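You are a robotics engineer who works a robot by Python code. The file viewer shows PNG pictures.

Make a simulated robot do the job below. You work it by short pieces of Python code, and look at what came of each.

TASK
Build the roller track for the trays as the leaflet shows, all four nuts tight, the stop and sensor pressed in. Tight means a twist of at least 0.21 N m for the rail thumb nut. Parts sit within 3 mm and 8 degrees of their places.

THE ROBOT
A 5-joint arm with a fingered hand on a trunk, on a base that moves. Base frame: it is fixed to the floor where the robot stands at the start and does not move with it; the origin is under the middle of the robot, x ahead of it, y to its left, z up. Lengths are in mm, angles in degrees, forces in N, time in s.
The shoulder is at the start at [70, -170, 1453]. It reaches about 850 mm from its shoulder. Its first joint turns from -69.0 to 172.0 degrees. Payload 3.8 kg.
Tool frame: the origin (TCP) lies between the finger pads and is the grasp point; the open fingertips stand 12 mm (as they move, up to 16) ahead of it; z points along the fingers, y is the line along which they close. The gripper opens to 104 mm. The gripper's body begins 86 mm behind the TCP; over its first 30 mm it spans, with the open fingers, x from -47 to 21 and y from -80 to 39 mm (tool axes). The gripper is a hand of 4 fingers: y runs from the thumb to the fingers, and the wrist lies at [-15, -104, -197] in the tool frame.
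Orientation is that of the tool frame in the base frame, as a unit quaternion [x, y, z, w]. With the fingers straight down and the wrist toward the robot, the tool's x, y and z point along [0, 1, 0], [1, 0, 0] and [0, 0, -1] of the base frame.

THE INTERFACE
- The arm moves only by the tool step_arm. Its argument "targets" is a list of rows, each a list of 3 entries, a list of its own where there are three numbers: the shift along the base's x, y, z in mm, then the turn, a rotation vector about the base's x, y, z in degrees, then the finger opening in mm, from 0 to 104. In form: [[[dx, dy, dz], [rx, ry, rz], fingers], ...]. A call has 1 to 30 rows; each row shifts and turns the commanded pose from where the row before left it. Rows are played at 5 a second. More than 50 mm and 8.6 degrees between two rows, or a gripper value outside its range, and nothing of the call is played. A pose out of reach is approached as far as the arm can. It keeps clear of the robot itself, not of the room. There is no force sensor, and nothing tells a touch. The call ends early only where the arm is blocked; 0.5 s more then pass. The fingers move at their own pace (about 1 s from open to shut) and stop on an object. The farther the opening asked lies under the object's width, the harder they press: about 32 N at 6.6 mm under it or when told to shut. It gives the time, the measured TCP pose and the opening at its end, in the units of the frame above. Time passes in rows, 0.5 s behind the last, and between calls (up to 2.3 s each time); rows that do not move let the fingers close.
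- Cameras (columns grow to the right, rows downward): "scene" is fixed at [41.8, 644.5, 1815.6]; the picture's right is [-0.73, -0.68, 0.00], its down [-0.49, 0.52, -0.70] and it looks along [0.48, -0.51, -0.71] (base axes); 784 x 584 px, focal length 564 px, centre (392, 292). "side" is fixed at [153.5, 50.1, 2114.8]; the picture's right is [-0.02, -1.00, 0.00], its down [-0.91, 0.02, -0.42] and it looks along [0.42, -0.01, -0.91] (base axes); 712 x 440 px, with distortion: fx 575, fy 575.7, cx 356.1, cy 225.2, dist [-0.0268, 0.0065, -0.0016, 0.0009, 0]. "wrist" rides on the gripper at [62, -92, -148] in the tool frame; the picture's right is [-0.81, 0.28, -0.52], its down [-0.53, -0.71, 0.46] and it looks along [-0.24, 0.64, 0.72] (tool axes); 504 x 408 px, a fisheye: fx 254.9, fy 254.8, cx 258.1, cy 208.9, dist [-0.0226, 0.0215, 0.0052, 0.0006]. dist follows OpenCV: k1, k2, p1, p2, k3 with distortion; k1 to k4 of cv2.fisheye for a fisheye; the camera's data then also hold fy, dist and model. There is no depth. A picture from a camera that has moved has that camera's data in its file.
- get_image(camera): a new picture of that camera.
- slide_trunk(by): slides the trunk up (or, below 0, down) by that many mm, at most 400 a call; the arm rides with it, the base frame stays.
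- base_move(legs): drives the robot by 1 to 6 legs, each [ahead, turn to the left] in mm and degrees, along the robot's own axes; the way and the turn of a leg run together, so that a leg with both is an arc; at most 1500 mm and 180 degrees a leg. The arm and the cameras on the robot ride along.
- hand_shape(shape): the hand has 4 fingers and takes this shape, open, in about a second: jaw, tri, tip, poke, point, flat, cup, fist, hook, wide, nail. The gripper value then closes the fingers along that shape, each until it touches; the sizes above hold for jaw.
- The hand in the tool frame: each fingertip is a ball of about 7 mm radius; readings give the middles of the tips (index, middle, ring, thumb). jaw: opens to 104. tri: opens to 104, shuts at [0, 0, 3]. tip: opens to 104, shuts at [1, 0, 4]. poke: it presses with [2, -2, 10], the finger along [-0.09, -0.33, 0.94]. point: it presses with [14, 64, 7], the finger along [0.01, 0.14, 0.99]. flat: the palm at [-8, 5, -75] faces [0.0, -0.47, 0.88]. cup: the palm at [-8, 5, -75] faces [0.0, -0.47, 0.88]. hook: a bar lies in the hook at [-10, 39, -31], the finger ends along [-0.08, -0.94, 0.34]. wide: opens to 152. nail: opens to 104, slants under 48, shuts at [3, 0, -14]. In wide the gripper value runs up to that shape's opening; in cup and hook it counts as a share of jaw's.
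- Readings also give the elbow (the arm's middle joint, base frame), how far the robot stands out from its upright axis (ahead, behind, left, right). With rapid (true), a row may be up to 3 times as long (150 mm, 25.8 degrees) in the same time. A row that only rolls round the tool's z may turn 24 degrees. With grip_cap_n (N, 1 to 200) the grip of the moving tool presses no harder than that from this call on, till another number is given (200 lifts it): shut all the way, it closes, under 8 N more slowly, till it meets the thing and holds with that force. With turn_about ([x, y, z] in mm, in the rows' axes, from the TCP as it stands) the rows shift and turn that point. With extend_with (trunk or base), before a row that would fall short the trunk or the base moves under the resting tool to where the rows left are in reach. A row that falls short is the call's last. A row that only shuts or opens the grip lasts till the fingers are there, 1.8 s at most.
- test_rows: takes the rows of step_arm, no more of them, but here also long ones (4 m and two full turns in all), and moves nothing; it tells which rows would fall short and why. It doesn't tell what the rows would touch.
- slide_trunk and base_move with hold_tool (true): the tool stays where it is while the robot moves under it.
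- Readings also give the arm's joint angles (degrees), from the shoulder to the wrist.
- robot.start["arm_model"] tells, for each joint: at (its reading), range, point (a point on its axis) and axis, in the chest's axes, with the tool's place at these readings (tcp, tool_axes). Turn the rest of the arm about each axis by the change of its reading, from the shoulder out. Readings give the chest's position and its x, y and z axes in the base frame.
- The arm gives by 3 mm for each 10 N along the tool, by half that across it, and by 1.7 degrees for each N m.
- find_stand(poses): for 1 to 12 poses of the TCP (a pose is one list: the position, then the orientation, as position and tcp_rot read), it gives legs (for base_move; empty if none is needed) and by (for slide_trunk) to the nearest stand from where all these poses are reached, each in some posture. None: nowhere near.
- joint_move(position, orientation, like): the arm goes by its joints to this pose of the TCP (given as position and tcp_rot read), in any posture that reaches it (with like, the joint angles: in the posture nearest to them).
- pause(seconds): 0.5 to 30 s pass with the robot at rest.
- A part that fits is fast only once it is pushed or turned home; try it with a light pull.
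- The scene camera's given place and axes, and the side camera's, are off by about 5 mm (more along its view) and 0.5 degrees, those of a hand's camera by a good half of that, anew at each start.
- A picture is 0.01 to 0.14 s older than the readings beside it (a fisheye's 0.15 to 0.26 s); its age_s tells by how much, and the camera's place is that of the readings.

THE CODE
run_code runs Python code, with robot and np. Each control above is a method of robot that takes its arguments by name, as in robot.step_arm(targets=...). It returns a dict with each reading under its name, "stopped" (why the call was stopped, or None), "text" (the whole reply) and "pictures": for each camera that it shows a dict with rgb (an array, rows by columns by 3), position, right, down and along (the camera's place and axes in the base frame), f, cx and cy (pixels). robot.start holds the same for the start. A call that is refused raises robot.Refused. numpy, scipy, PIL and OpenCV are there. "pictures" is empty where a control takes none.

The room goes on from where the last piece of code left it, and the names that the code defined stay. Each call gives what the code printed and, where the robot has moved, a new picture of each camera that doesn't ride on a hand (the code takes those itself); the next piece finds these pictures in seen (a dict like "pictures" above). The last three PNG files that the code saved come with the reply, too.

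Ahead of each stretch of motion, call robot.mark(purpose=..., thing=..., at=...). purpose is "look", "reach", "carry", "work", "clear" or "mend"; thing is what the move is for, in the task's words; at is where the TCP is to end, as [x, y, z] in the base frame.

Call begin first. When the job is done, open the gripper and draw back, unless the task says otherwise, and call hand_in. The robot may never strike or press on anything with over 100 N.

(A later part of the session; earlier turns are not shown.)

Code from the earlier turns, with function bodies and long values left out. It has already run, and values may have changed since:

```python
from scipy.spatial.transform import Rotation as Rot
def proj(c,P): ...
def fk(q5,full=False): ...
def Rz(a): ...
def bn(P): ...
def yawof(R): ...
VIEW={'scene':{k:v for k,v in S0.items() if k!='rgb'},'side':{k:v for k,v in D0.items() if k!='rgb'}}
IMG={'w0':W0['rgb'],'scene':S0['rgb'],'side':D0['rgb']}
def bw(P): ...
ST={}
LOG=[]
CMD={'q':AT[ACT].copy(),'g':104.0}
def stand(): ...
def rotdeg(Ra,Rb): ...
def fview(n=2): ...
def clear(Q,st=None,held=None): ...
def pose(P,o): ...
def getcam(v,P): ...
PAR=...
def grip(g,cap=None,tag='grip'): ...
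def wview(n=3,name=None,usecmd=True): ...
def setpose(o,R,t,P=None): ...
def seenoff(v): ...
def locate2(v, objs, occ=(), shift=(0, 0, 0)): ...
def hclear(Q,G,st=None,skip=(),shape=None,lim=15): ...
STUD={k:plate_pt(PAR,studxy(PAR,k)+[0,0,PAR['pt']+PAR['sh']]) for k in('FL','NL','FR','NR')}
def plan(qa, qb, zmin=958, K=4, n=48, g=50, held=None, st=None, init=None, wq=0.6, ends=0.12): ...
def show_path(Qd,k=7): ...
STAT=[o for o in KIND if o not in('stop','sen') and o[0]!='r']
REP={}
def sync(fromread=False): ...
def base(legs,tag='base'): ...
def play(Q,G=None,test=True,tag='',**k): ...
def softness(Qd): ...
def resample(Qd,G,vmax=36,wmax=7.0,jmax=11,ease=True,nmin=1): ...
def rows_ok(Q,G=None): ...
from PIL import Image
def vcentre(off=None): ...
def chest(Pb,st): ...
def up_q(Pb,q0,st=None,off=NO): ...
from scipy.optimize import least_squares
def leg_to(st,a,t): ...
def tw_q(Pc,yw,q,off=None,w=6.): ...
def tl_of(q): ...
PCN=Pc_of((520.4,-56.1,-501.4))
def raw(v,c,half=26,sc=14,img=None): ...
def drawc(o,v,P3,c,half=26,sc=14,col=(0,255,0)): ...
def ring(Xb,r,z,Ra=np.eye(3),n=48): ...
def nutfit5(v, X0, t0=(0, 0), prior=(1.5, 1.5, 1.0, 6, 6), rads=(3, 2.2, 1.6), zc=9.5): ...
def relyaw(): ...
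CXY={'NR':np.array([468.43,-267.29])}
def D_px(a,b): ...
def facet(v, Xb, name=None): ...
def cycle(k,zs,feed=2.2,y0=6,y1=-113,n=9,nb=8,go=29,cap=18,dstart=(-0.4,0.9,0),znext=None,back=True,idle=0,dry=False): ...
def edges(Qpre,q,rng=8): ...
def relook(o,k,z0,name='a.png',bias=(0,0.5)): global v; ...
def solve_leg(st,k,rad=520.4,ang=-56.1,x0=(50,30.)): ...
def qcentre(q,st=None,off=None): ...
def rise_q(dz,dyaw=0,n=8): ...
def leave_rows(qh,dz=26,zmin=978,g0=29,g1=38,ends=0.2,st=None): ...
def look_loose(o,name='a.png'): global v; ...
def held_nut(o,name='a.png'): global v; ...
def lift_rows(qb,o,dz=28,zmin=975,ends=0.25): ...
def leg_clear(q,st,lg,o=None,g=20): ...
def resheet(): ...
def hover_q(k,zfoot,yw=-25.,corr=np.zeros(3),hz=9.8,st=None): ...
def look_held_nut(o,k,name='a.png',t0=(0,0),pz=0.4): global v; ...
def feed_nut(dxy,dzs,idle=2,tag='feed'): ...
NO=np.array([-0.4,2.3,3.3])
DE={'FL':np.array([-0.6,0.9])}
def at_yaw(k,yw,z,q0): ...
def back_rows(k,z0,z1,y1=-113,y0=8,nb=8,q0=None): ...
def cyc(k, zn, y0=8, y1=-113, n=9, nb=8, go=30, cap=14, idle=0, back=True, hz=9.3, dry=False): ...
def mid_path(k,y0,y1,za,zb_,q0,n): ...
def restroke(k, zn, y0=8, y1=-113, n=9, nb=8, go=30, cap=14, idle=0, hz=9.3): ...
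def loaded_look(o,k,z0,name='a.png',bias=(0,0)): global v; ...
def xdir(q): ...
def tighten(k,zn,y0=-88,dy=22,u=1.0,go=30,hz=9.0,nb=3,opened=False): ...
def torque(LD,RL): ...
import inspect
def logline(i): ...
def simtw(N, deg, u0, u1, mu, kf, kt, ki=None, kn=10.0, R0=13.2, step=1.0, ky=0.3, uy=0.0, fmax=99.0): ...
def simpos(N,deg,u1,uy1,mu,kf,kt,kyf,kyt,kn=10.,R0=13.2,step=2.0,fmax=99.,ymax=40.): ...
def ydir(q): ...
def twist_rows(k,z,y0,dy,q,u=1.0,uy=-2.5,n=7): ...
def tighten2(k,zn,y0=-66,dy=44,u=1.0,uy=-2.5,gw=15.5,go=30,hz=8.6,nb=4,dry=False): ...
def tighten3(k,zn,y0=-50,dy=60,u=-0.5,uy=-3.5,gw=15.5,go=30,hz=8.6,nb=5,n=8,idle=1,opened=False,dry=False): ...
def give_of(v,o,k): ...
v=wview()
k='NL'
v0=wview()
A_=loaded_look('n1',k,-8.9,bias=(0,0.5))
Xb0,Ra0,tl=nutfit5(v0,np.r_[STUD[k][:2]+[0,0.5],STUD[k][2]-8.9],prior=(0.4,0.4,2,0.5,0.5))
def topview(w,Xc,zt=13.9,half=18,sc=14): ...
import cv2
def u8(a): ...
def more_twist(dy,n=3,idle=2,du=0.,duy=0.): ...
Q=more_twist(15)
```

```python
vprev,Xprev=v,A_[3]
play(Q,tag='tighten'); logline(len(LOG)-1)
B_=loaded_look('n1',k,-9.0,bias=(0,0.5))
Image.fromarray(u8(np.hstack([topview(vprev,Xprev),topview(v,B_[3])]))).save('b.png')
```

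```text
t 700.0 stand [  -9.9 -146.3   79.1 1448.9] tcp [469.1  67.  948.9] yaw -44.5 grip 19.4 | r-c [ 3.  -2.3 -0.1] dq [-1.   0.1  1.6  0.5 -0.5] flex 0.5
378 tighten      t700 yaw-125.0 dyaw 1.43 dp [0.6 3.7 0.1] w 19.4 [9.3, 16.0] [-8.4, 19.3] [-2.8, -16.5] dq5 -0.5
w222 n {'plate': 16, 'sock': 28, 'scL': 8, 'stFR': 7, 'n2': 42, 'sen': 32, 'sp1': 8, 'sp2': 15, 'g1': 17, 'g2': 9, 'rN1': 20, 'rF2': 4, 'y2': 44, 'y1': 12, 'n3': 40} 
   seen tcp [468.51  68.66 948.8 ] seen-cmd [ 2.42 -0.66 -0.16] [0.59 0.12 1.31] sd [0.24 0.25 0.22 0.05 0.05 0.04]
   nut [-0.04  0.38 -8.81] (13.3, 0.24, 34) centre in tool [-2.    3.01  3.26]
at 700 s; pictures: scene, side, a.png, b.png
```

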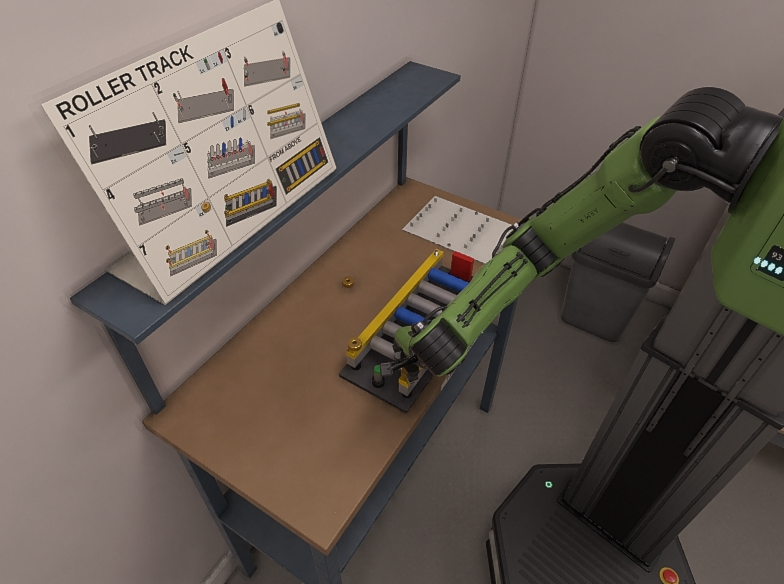

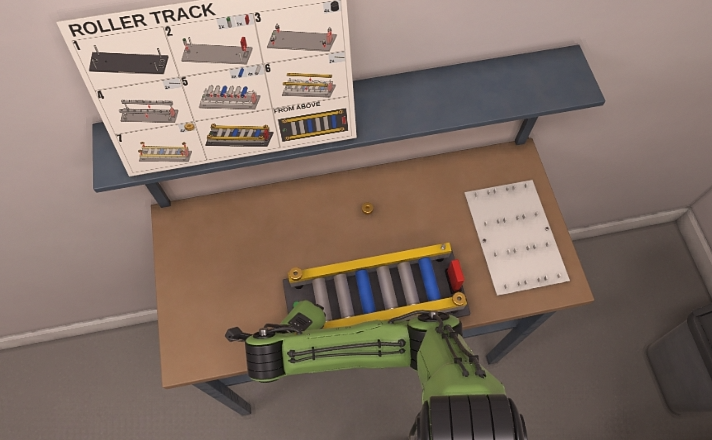

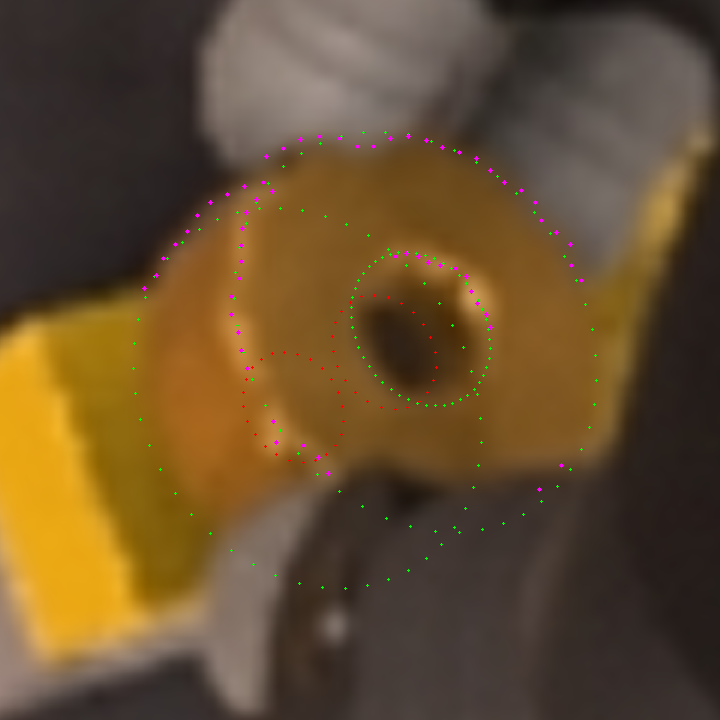

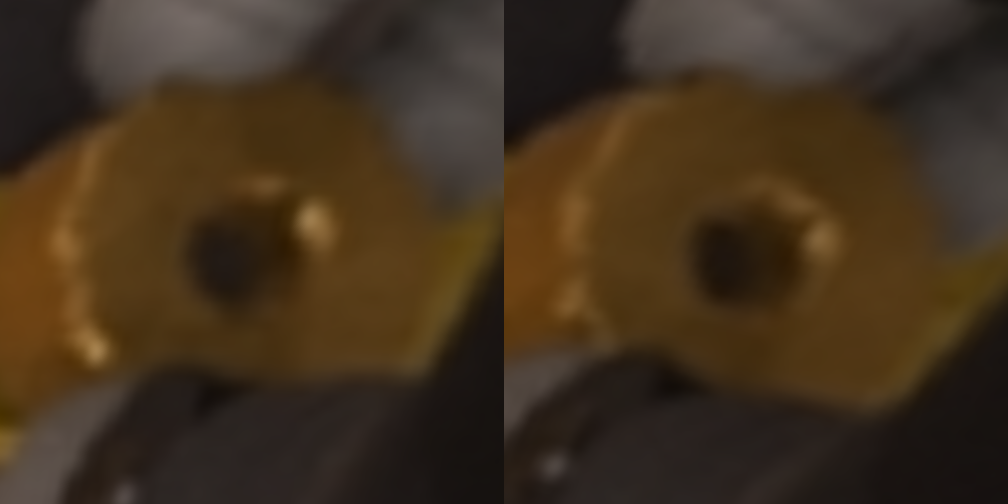

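```python
for w in ['w%d'%i for i in range(194,209)]:
    c=VIEW[w]; print(w,np.round(bn(np.array(c['position'])),0),c.get('age_s'),end=' | ')
def topv(w,kk,z0=-8.8):
    X0=np.r_[STUD[kk][:2]+[0.1,0.5],STUD[kk][2]+z0]; Xb,Ra,tl=nutfit5(w,X0,prior=(0.6,0.6,2,0.3,0.3)); im=topview(w,Xb,half=17,sc=14); im=u8(np.clip(im*1.5,0,255) if im.max()>2 else im*1.5)
    im=np.ascontiguousarray(im); cv2.putText(im,w+' '+str(facet(w,Xb)),(4,20),0,0.6,(255,255,255),1); return im
ims=[topv('w%d'%i,'FL') for i in (197,198,199,200,201,202,205,208)]
Image.fromarray(np.vstack([np.hstack(ims[:4]),np.hstack(ims[4:])])).save('a.png')
```

```text
w194 [ 497.    6. 1098.] 0.224 | w195 [ 495.    4. 1094.] 0.23 | w196 [ 592.  179. 1094.] 0.235 | w197 [ 592.  179. 1094.] 0.232 | w198 [ 582.  172. 1096.] 0.206 | w199 [ 587.  174. 1097.] 0.212 | w200 [ 587.  174. 1098.] 0.209 | w201 [ 588.  174. 1099.] 0.235 | w202 [ 587.  175. 1098.] 0.205 | w203 [ 588.  174. 1099.] 0.218 | w204 [ 589.  178. 1098.] 0.217 | w205 [ 586.  178. 1098.] 0.211 | w206 [ 591.  179. 1099.] 0.228 | w207 [ 592.  180. 1100.] 0.236 | w208 [ 585.  176. 1098.] 0.229 |
at 700 s; pictures: a.png
```

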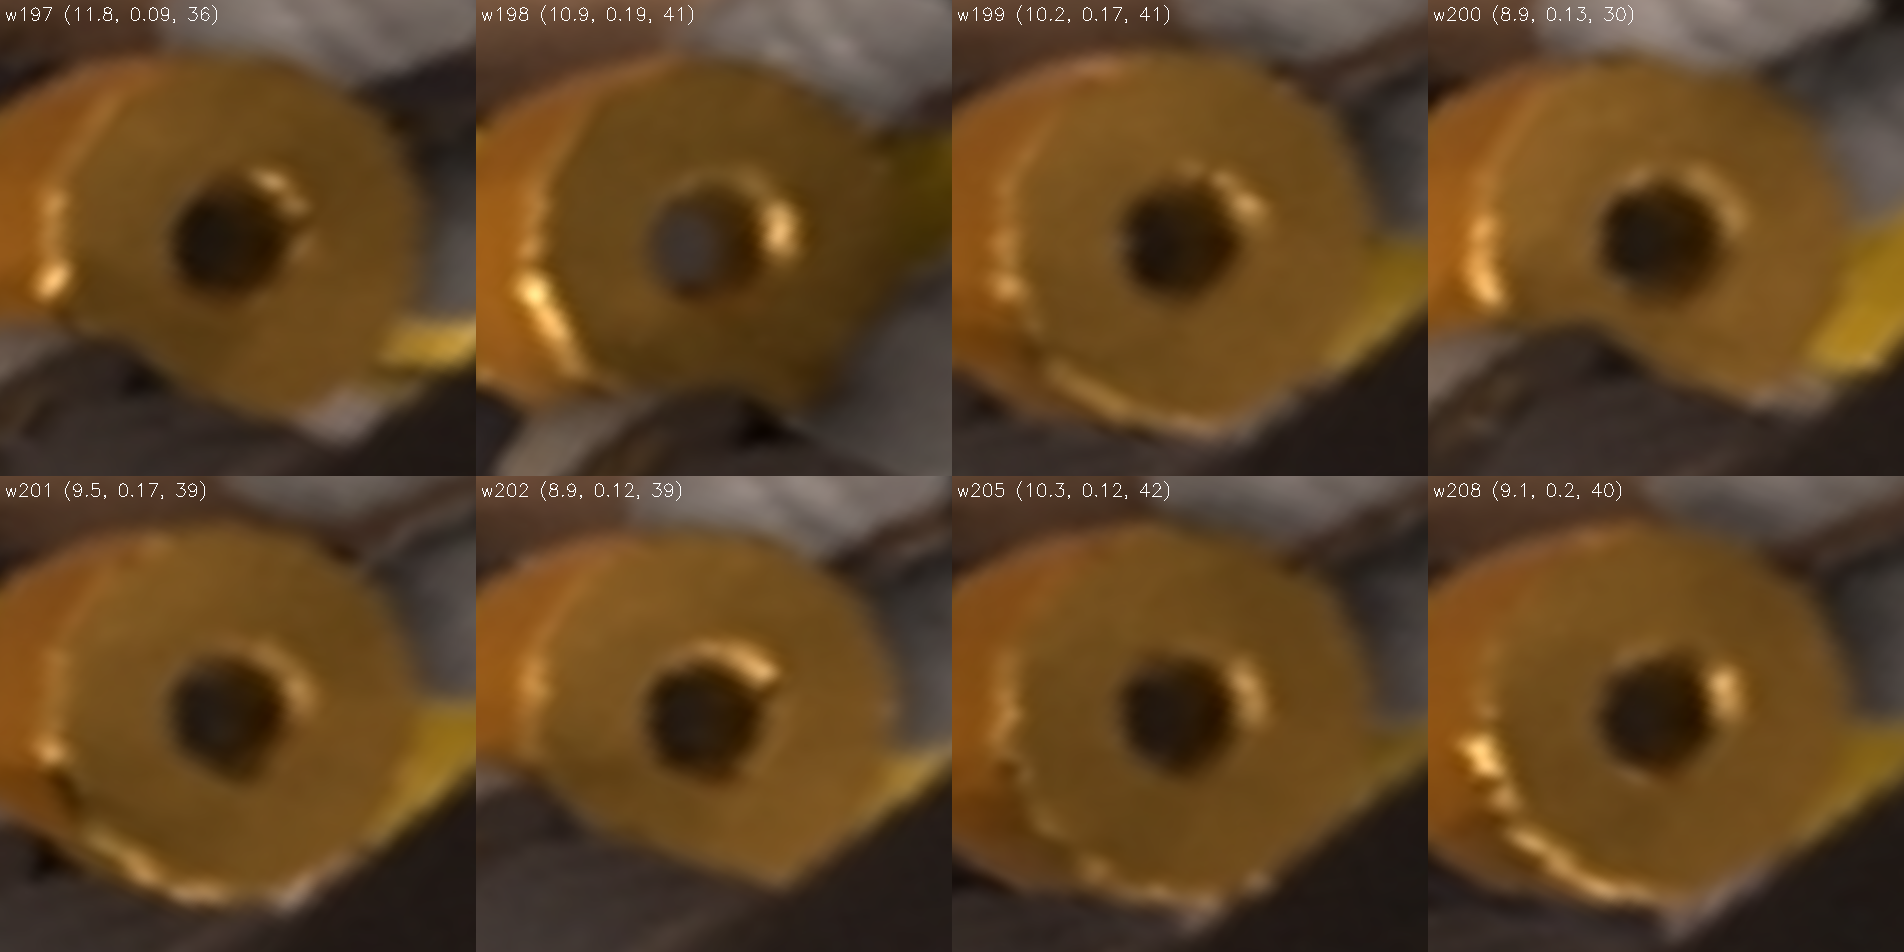

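```python
print(REP['text'][:600] if isinstance(REP,dict) and 'text' in REP else type(REP))
grip(34); logline(len(LOG)-1)
RL=loaded_look('n1',k,-9.0,bias=(0,0.5)); torque(B_,RL); vr1=v
ims=[topv(w,'NL') for w in ('w219','w221','w222',v)]
Image.fromarray(np.hstack(ims)).save('a.png')
```

```text
<class 'dict'>
t 701.5 stand [  -9.9 -146.3   79.1 1448.9] tcp [466.7  68.6 948.6] yaw -44.8 grip 36.6 | r-c [ 0.6 -0.7 -0.4] dq [-0.9 -0.1  1.4  0.6 -0.2] flex -0.2
tips [[9.0, 23.8, 4.4], [-9.1, 25.2, 2.9], [-24.7, -7.1, -56.4], [-1.3, -25.1, 2.4]]
379 grip         t702 yaw-125.0 dyaw 1.17 dp [-0.1  0.9  0.4] w 36.6 [9.0, 23.8] [-9.1, 25.2] [-1.3, -25.1] dq5 -0.2
w223 n {'plate': 16, 'sock': 29, 'scL': 8, 'stFR': 8, 'n2': 43, 'sen': 33, 'sp1': 8, 'sp2': 17, 'g1': 19, 'g2': 10, 'rN1': 18, 'y2': 52, 'y1': 12, 'n3': 39} 
   seen tcp [467.58  70.29 947.14] seen-cmd [ 1.49  0.97 -1.83] [0.79 0.14 1.14] sd [0.22 0.24 0.21 0.05 0.05 0.04]
   nut [-0.34  0.95 -7.99] (12.8, 0.22, 50) centre in tool [-2.28  4.21  0.75]
give [ 0.93 -1.62  1.67] yaw 0.16 tilt [-0.2  -0.02] -> torque 0.08 Nm
at 702 s; pictures: scene, side, a.png
```

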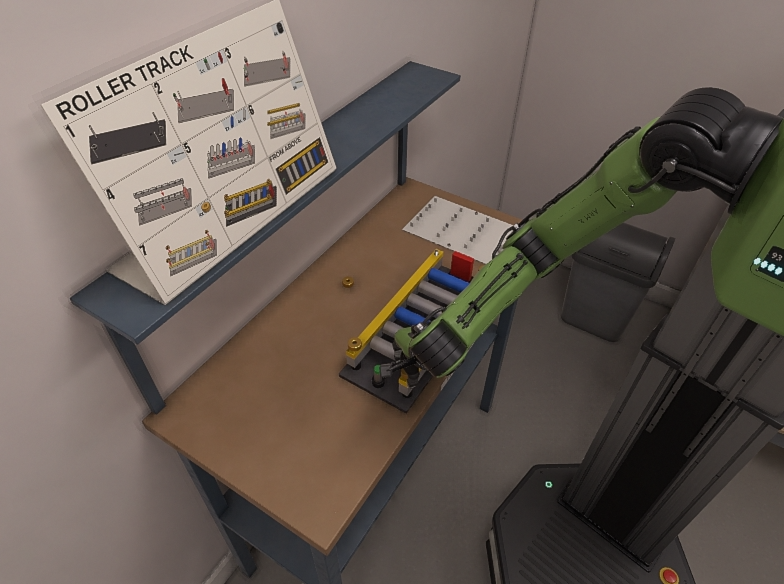

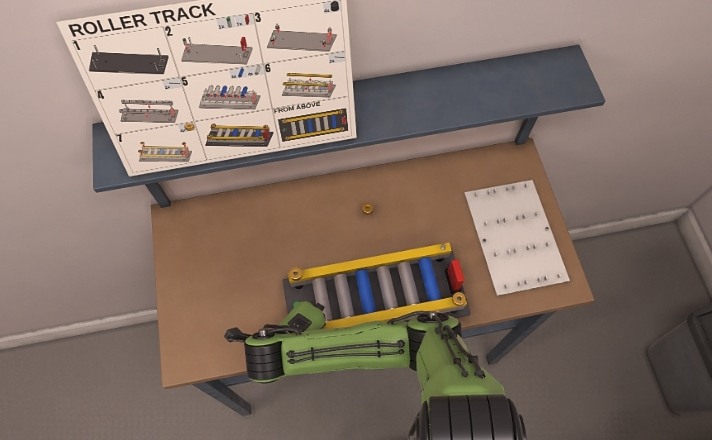

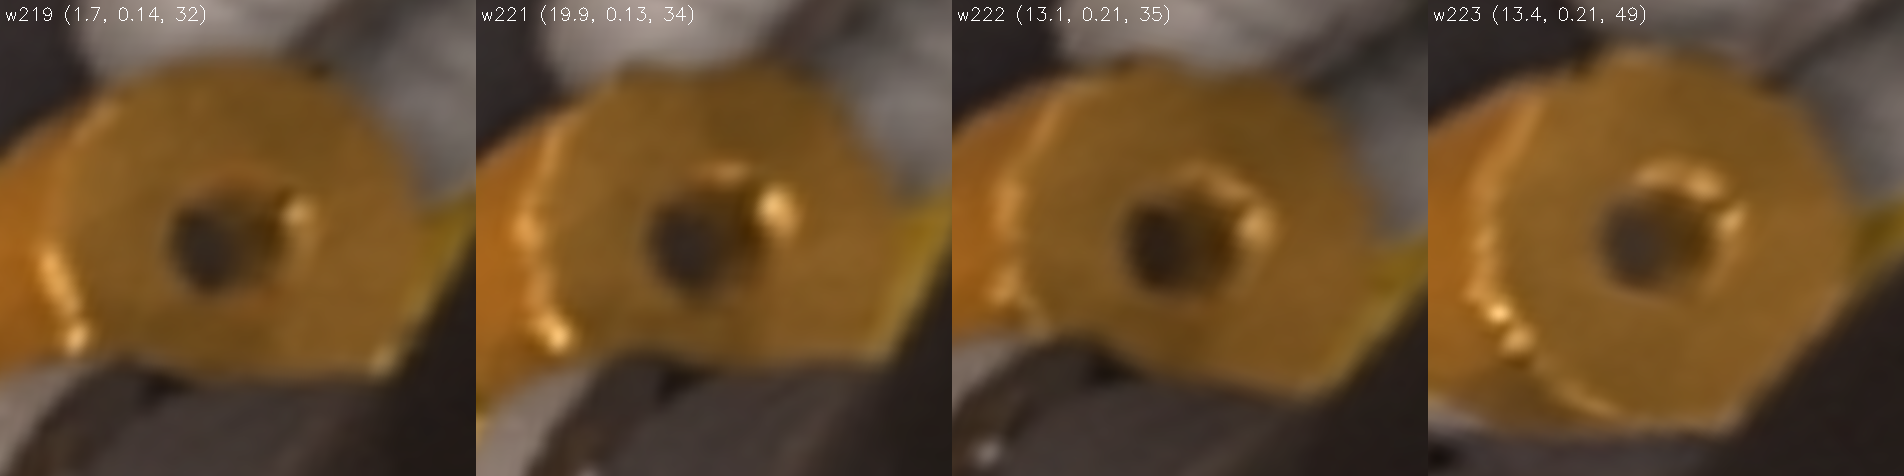

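```python
tighten3(k,-9.0,y0=-65,dy=45,u=-0.5,uy=-2.5,hz=10.6,nb=5,n=7,idle=1,opened=True,go=32); logline(len(LOG)-1)
A_=loaded_look('n1',k,-9.0,bias=(0,0.5))
Image.fromarray(np.hstack([topv(w,'NL') for w in (vr1,v)])).save('a.png')
```

```text
{'y1': 5.0}
t 705.1 stand [  -9.9 -146.3   79.1 1448.9] tcp [466.5  67.8 947.9] yaw -29.1 grip 19.7 | r-c [ 1.7  0.1 -1.7] dq [-1.1  0.2  1.3  1.1 -0.5] flex -0.7
   tips [[9.3, 14.9, 2.9], [-8.9, 18.9, 3.1], [-4.8, -16.7, 1.6]]
380 tighten      t705 yaw-110.0 dyaw 1.82 dp [0.9 1.4 1.7] w 19.7 [9.3, 14.9] [-8.9, 18.9] [-4.8, -16.7] dq5 -0.5
w224 n {'sock': 27, 'n2': 43, 'sen': 32, 'sp1': 10, 'sp2': 14, 'g1': 16, 'g2': 12, 'rN1': 8, 'y2': 23, 'y1': 11, 'n3': 40} 
   seen tcp [468.32  69.38 948.06] seen-cmd [ 3.47  1.65 -1.57] [0.72 0.27 1.8 ] sd [0.26 0.29 0.25 0.06 0.06 0.06]
   nut [-0.16  0.71 -8.34] (5.1, 0.1, 34) centre in tool [-3.03  2.69  1.96]
at 705 s; pictures: scene, side, a.png
```

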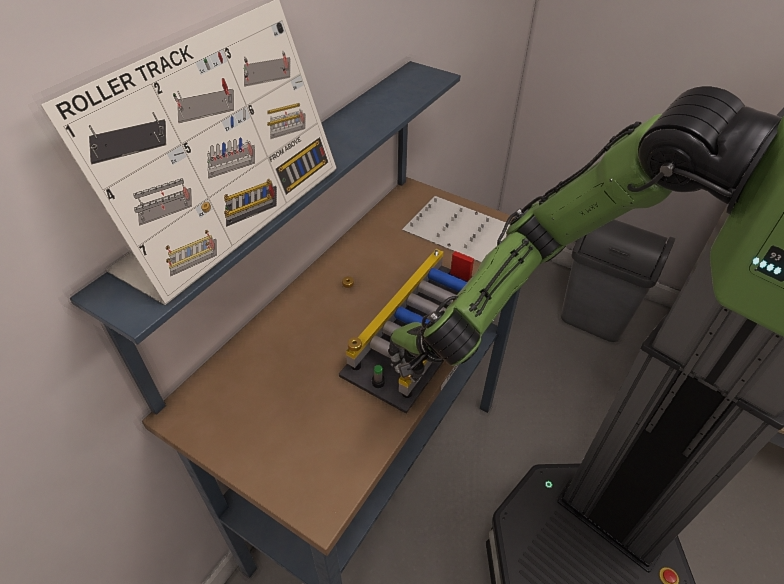

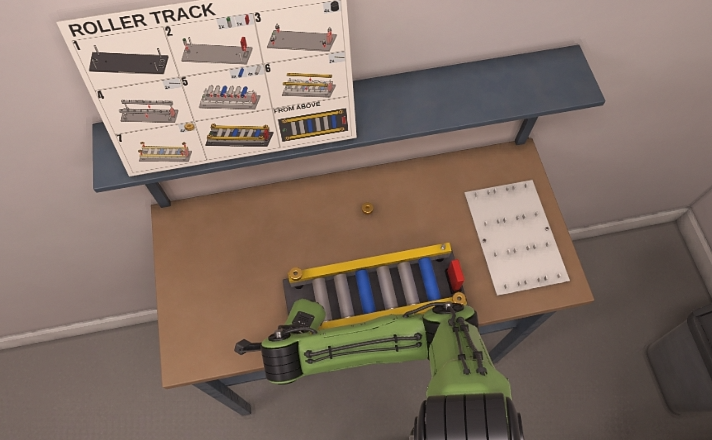

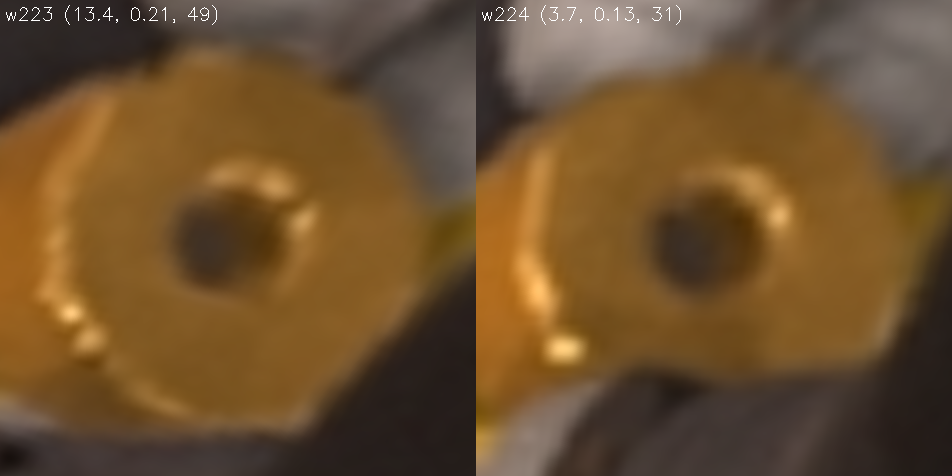

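```python
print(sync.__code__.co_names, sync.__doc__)
old=dict(CMD); sync(); print(old['q'],CMD['q'],relyaw(),vcentre(NO)-STUD[k], CMD['p']-fk(CMD['q'])[0])
```

```text
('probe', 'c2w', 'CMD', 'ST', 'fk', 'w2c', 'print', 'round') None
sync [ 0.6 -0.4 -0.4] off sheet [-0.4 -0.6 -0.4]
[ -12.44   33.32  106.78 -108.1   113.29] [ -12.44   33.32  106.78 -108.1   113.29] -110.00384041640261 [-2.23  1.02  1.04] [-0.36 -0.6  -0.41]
at 705 s; pictures: scene, side
```

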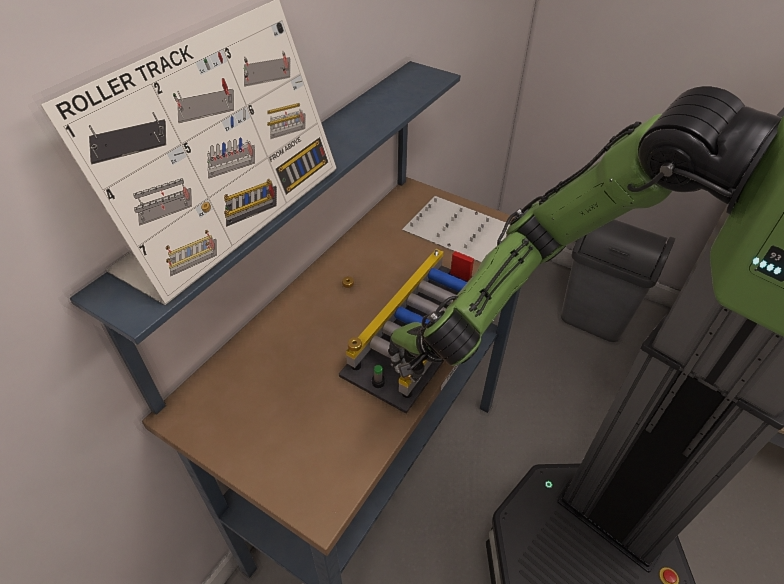

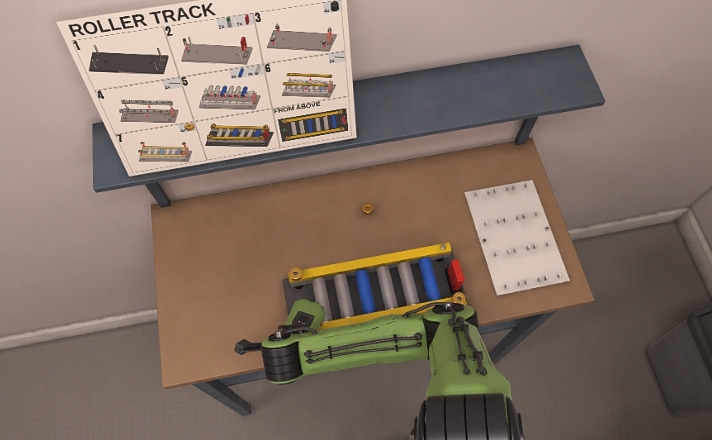

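```python
grip(32); logline(len(LOG)-1)
RL=loaded_look('n1',k,-9.0,bias=(0,0.5)); torque(A_,RL); vr2=v
Image.fromarray(np.hstack([topv(w,'NL') for w in (vr1,'w224',v)])).save('a.png')
```

```text
t 706.4 stand [  -9.9 -146.2   79.1 1448.9] tcp [465.6  67.5 949.1] yaw -29.8 grip 32.4 | r-c [ 0.3  0.2 -0.1] dq [-1.1 -0.   1.4  0.7 -0.1] flex -0.2
tips [[7.4, 23.5, 4.3], [-8.6, 23.9, 3.4], [-24.4, -5.3, -57.1], [-1.6, -24.3, 2.5]]
381 grip         t706 yaw-110.0 dyaw 1.15 dp [0.1 0.8 0.5] w 32.4 [7.4, 23.5] [-8.6, 23.9] [-1.6, -24.3] dq5 -0.1
w225 n {'sock': 25, 'n2': 42, 'sen': 33, 'sp1': 9, 'sp2': 16, 'g1': 16, 'g2': 10, 'rN1': 8, 'y2': 26, 'y1': 12, 'n3': 41} 
   seen tcp [466.14  68.12 948.25] seen-cmd [ 0.76  0.85 -0.97] [0.76 0.2  1.11] sd [0.26 0.28 0.26 0.06 0.06 0.06]
   nut [-0.03  0.56 -8.58] (9.0, 0.24, 36) centre in tool [-0.89  4.19  2.37]
give [ 2.7   0.8  -0.61] yaw 0.69 tilt [-0.04  0.07] -> torque 0.33 Nm
at 706 s; pictures: scene, side, a.png
```

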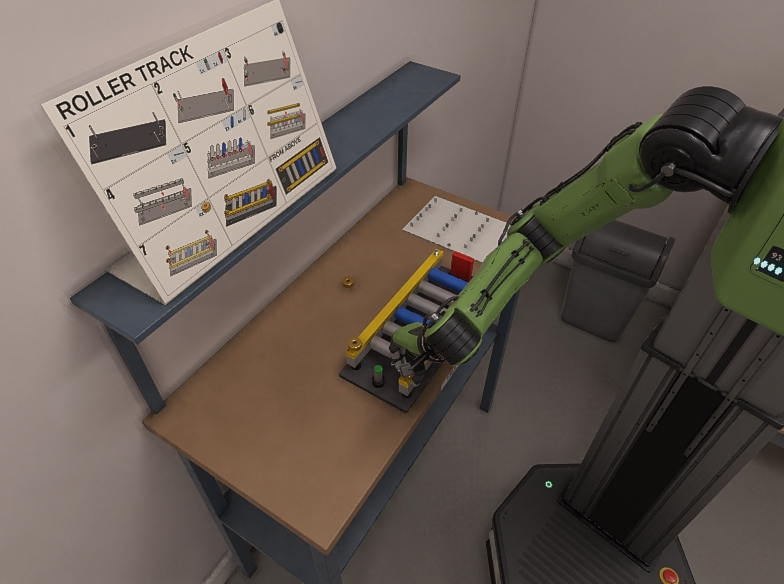

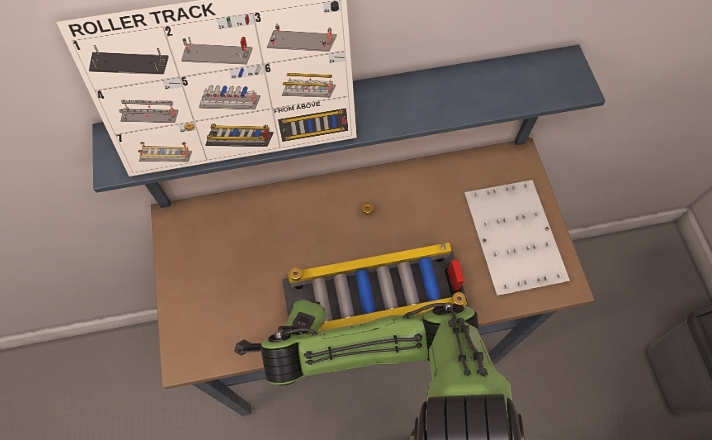

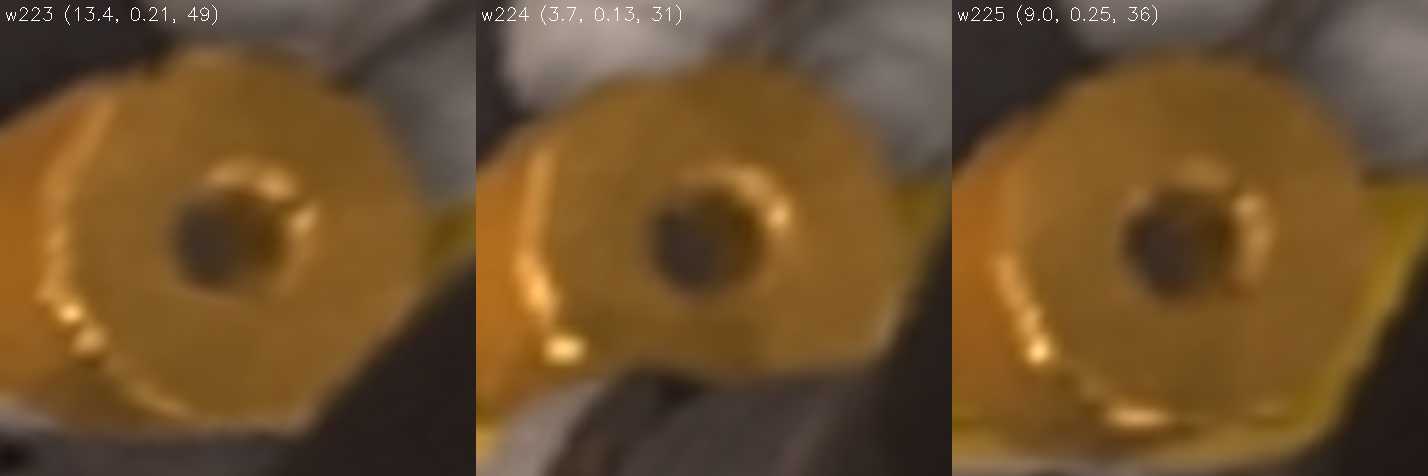

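```python
setpose('n1',np.eye(3),np.r_[STUD['NL'][:2],944.84-8.8]); STAT.append('n1') if 'n1' not in STAT else None
CMD['R']=Rz(1.75)@CMD['R']; q=CMD['q'].copy()
r_=least_squares(lambda q: np.r_[fk(q)[0]-CMD['p'],6*np.degrees(Rot.from_matrix(fk(q)[1]@CMD['R'].T).as_rotvec())],q); print(r_.x.round(2),r_.fun.round(2)); CMD['q']=r_.x
st=stand()
def two_legs(h):
    tgt=STUD['FR'][:2]-520.4*np.array([np.cos(np.radians(h-56.1)),np.sin(np.radians(h-56.1))])
    f=lambda x: (leg_to(leg_to(st,0,x[0]),x[1],x[2])[:3]-np.r_[tgt,h])
    x=least_squares(f,[-60,120,15.]).x; return x,tgt
for h in (34,36,38,42): print(h,two_legs(h))
Q1=rise_q(42,dyaw=6); print(rows_ok(Q1[[1,3,6,8]],np.full(4,33.)),[round(float(tl_of(q)),1) for q in Q1],hclear(Q1,33,lim=20,skip=('n1',)))
x,tgt=two_legs(36.5); s1=leg_to(st,0,x[0]); s2=leg_to(s1,x[1],x[2])
print(leg_clear(Q1[-1],st,(0,x[0]),g=33),leg_clear(Q1[-1],s1,(x[1],x[2]),g=33))
t2=pose(PAR,'n2')[1]; qh=up_q([t2[0]-1,t2[1],897.],np.array([8,25,70,-49,43.]),st=s2); print(qh.round(1),yawof(fk(qh)[1]),clear(qh[None],s2),ST['stands out'])
```

```text
[ -13.15   33.68  107.24 -107.01  112.27] [-0.08 -0.15  0.1   0.25 -0.05 -0.02]
34 (array([-48.23, 142.71,   3.15]), array([110.58, -69.72]))
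36 (array([-59.87, 129.  ,  16.79]), array([104.04, -86.67]))
38 (array([-74.2 , 117.63,  33.12]), array([  98.1 , -103.83]))
42 (array([-112.32,  105.61,   75.24]), array([  88.03, -138.73]))
every row is in reach [1.2, 1.0, 0.7, 0.4, 0.0, 0.3, 0.6, 0.9, 1.3] {'stNL': 10.2, 'y1': 4.9, 'g2': 18.1, 'rN1': 19.3}
{'stNL': 39.4, 'n1': 31.6, 'stop': 36.7, 'stNR': 35.4, 'n4': 29.3} {'stop': 33.4, 'stFR': 37.8, 'shelf': 87}
[  6.6  25.7  77.2 -56.8  45.8] -42.587997666875395 {'shelf': 55, 'wall': 74, 'bench': 62, 'leaf': 88} [409.0, 272.0, 309.0, 479.0]
at 706 s; pictures: scene, side
```

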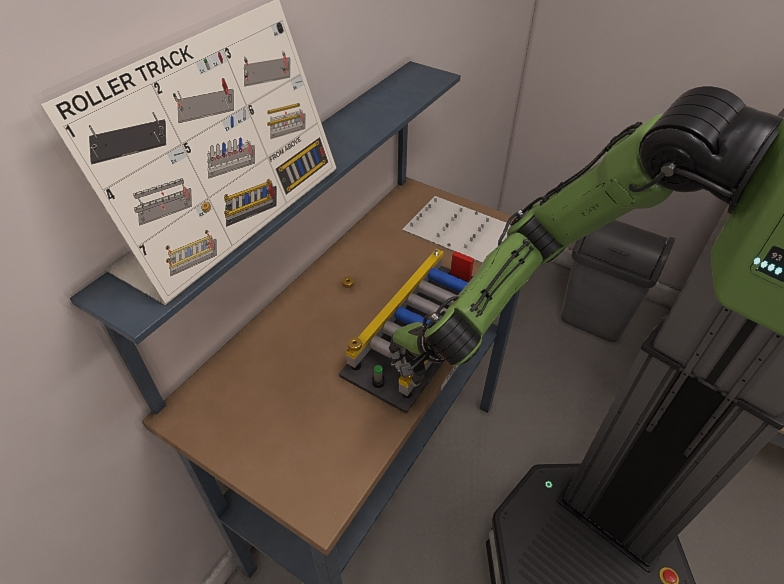

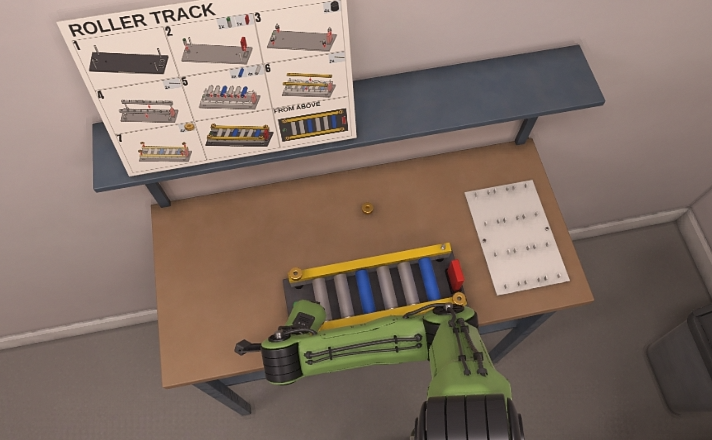

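```python
seen_=[]
for tag,s,q in LOG:
    x=s['robot x, y, heading']; b=bn(np.r_[x[:2],0])[:2]; e=(round(b[0]/10)*10,round(b[1]/10)*10,round((x[2]-10.8)/5)*5)
    if not seen_ or np.abs(np.array(e)-seen_[-1][0]).max()>15: seen_.append((np.array(e),s['stands out']))
for e,so in seen_: print(e,so)
print(robot.start.get('stands out'), min(s['stands out'][0] for t,s,q in LOG), min(s['stands out'][3] for t,s,q in LOG))
# outline of the base on the floor, from the scene picture
v=wview(); fview(); cam=getcam('scene_now',PAR); st=stand()
im=np.ascontiguousarray(u8(np.asarray(IMG['scene_now']).copy()))
for z,col in ((0,(255,0,0)),(200,(0,255,0))):
    P=np.array([[st[0]+320*np.cos(a),st[1]+320*np.sin(a),z] for a in np.linspace(0,6.28,60)])
    for u in proj(cam,P): cv2.circle(im,(int(u[0]),int(u[1])),1,col,-1)
Image.fromarray(cv2.resize(im[250:,330:],None,fx=2.5,fy=2.5,interpolation=cv2.INTER_CUBIC)).save('a.png')
```

```text
[  0   0 -10] [382.0, 272.0, 309.0, 571.0]
[90 40 50] [383.0, 272.0, 309.0, 571.0]
[90 40  5] [419.0, 272.0, 309.0, 561.0]
[90 40 30] [468.0, 272.0, 309.0, 569.0]
[90 30 70] [555.0, 272.0, 309.0, 309.0]
[90 30 35] [399.0, 272.0, 309.0, 390.0]
[90 30 65] [614.0, 272.0, 309.0, 309.0]
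[90 30 20] [272.0, 272.0, 309.0, 532.0]
[90 40 50] [528.0, 272.0, 309.0, 476.0]
[90 40 10] [524.0, 272.0, 309.0, 309.0]
[90 30 90] [531.0, 272.0, 309.0, 309.0]
[100  40  15] [384.0, 272.0, 309.0, 322.0]
[90 30 40] [393.0, 272.0, 309.0, 322.0]
[90 40 20] [503.0, 272.0, 309.0, 416.0]
[30 10 25] [444.0, 272.0, 309.0, 542.0]
[70 50 55] [407.0, 272.0, 309.0, 514.0]
[ -10 -140   80] [355.0, 272.0, 309.0, 569.0]
[382.0, 272.0, 309.0, 571.0] 272.0 309.0
at 706 s; pictures: a.png
```

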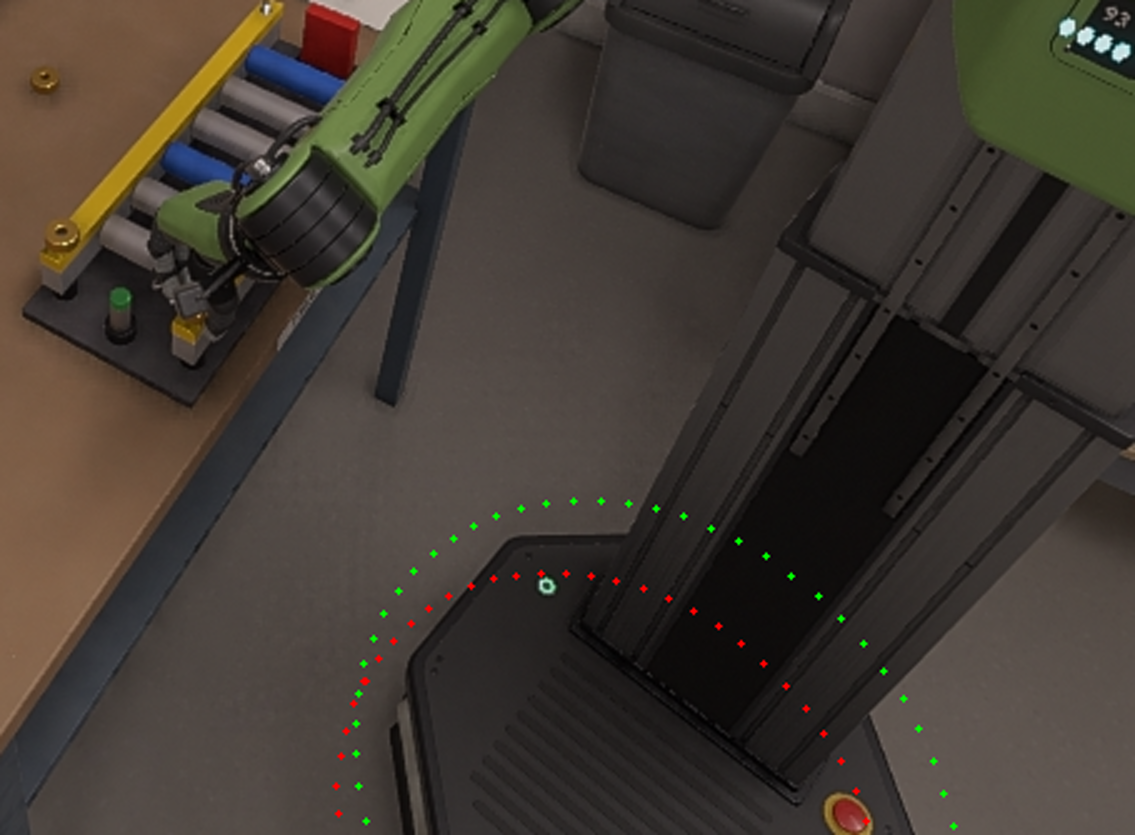

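```python
st=stand(); x,tgt=two_legs(33.5); s1=leg_to(st,0,x[0]); s2=leg_to(s1,x[1],x[2]); print(x,s2)
Q1=rise_q(42,dyaw=6)
print(leg_clear(Q1[-1],st,(0,x[0]),g=33),leg_clear(Q1[-1],s1,(x[1],x[2]),g=33))
robot.mark(purpose='clear',thing='rail thumb nut',at=bw(qcentre(Q1[-1])+[0,0,3]).round(1).tolist())
play(Q1[[1,3,6,8]],np.array([33,33,36,38.]),tag='rise')
robot.mark(purpose='reach',thing='rail thumb nut',at=bw(np.r_[t2[:2],875.]).round(1).tolist())
base([[0.,float(round(x[0],2))],[float(round(x[1],1)),float(round(x[2],2))]])
resheet()
print(chest(np.r_[STUD['FR'][:2],946],stand()),PCN); logline(len(LOG)-1)
```

```text
[-45.68 146.43   0.1 ] [ 112.31  -65.52   33.5  1448.94]
{'stNL': 39.4, 'n1': 31.6, 'stop': 35.7, 'n4': 29.3, 'stNR': 35.2} {'n4': 37.8, 'stop': 32.9, 'stFR': 37.8, 'shelf': 81}
t 707.7 stand [  -9.9 -146.2   79.1 1448.9] tcp [466.4  67.4 991.8] yaw -24.0 grip 37.4 | r-c [1.3 0.3 0.7] dq [-0.1 -0.4  0.8 -0.6  1. ] flex -0.1
sync [-2.9  5.2  5.2] off sheet [1.5 5.8 5.2]
t 711.7 stand [ 114.3  -68.3   33.6 1444. ] tcp [ 596.6 -253.5  991.3] yaw -69.0 grip 37.4 | r-c [-0.9 -1.6 -0.1] dq [-0.2 -0.4  0.8 -0.4  0.6] flex 0.8
chest shifted [1.5 5.8 5.2] stand [ 112.4  -62.7   33.6 1449.2]
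[ 288.09 -434.63 -503.23] [ 290.25 -431.94 -501.4 ]
383 base         t712 yaw-102.2 dyaw-0.30 dp [-1.2 -4.7 -5.2] w 37.4 [8.4, 25.9] [-8.8, 25.7] [0.5, -27.5] dq5 0.6
at 712 s; pictures: scene, side
```

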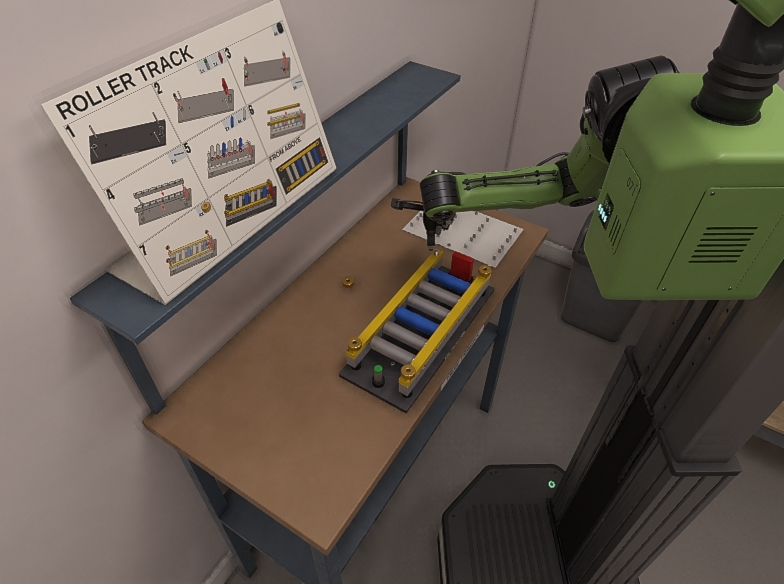

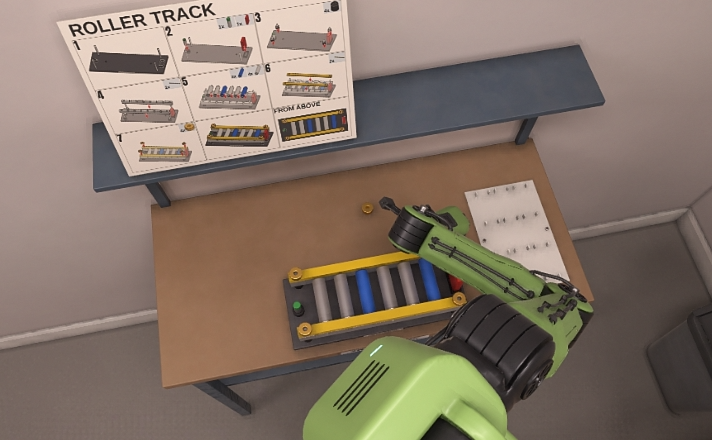

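```python
v=wview(); fview(); locate2(v,STAT); dp,dR=seenoff(v)
t2=pose(PAR,'n2')[1]; qh=up_q([t2[0]-1,t2[1],897.]-dp*[1,1,0],np.array([8,25,70,-49,43.])); print(qh.round(1),yawof(fk(qh)[1]))
Qd=plan(CMD['q'],qh,zmin=975,g=38,ends=0.3); show_path(Qd,8); print(hclear(Qd,38,lim=30),clear(Qd),softness(Qd).min())
Q,G=resample(Qd,np.full(len(Qd),38.)); print(len(Q),rows_ok(Q,G))
cam=getcam(v,PAR); c=proj(cam,STUD['FR']-[0,0,4])[0].round(); o_=raw(v,c,25,14); drawc(o_,v,np.vstack([ring(STUD['FR'],3.8,z,n=16) for z in (0,-11.4)]),c,25,14,col=(255,0,0)); Image.fromarray(o_).save('a.png')
```

```text
w227 n {'plate': 3, 'slot': 25, 'stFR': 9, 'n2': 43, 'stop': 17, 'sp3': 3, 'sp4': 9, 'g2': 6, 'rF1': 34, 'rF3': 9, 'rN3': 27, 'y2': 17, 'y1': 15, 'n4': 37} 
   seen tcp [ 599.75 -250.44  991.36] seen-cmd [ 2.31  1.52 -0.05] [ 0.63 -0.54 -0.26] sd [0.24 0.32 0.22 0.08 0.06 0.04]
[  5.1  25.5  79.4 -57.1  45.4] -41.442651442211606
[[597, -252, 991], [621, -238, 992], [646, -222, 992], [672, -203, 996], [694, -186, 998], [718, -167, 985], [736, -149, 947], [749, -130, 900]]
{'n2': 16.2, 'bench': 27.3} {'shelf': 38, 'wall': 76, 'bench': 62, 'leaf': 69} 1.1262038224468194
11 every row is in reach
at 712 s; pictures: scene, side, a.png
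```

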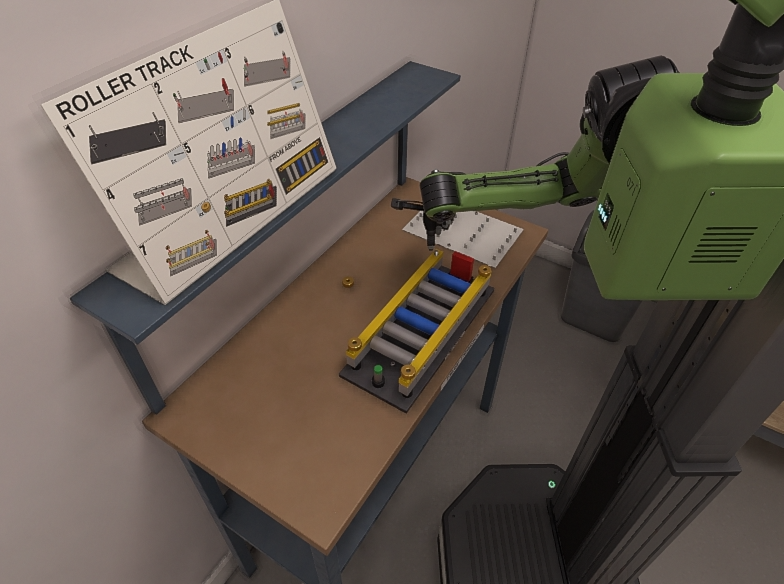

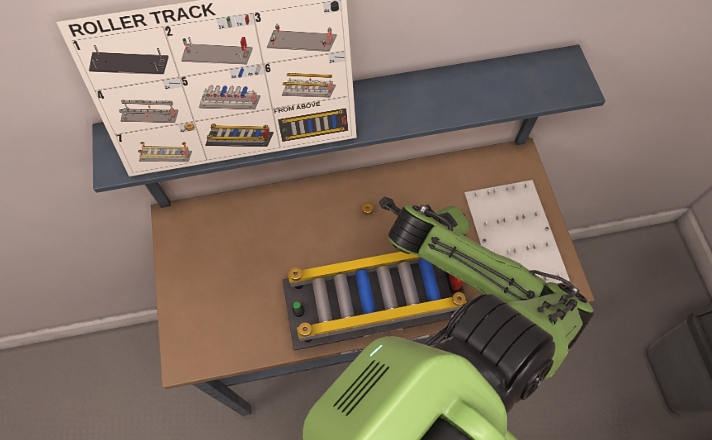

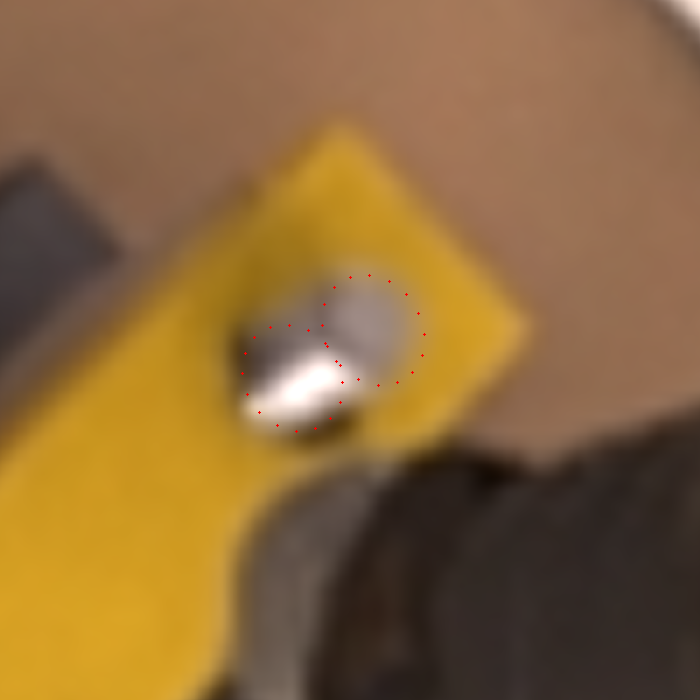

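```python
best=None
for zm in (950,930):
    Qd_=plan(CMD['q'],qh,zmin=zm,g=38,ends=0.3); h_=hclear(Qd_,38,lim=30); c_=clear(Qd_); show_path(Qd_,8); print(h_,c_,softness(Qd_).min())
    if min([x for kk,x in h_.items() if kk not in('n2','bench')]+[99])>=20: best=Qd_
Qd=best; Q,G=resample(Qd,np.full(len(Qd),38.))
play(np.vstack([Q,Q[-1],Q[-1]]),np.r_[G,38,38],tag='over n2')
look_loose('n2')
```

```text
[[597, -252, 991], [620, -239, 987], [645, -222, 982], [670, -204, 978], [691, -188, 974], [714, -169, 960], [733, -150, 933], [749, -130, 900]]
{'n2': 16.2, 'bench': 27.3} {'shelf': 49, 'wall': 76, 'bench': 62, 'leaf': 77} 1.145082823228005
[[597, -252, 991], [619, -239, 983], [644, -223, 973], [668, -205, 964], [688, -190, 955], [711, -171, 941], [731, -151, 922], [749, -130, 900]]
{'n2': 16.2, 'bench': 27.3} {'shelf': 54, 'wall': 76, 'bench': 62, 'leaf': 84} 1.1557607855300847
t 714.4 stand [ 113.   -62.2   33.6 1449.2] tcp [ 748.9 -129.9  901.5] yaw -8.1 grip 37.4 | r-c [-0.2  0.1  1. ] dq [-0.3 -0.3  1.2 -1.1  0.5] flex 0.1
Traceback (most recent call last):
  File "code403", line 8, in <module>
    look_loose('n2')
    ~~~~~~~~~~^^^^^^
  File "code340", line 10, in look_loose
    v=wview(); locate(v,STAT,occ=(o,)); t0=pose(PAR,o)[1]
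               ~~~~~~^^^^^^^^^^^^^^^^^
ValueError: need at least one array to concatenate
at 714 s; pictures: scene, side
```

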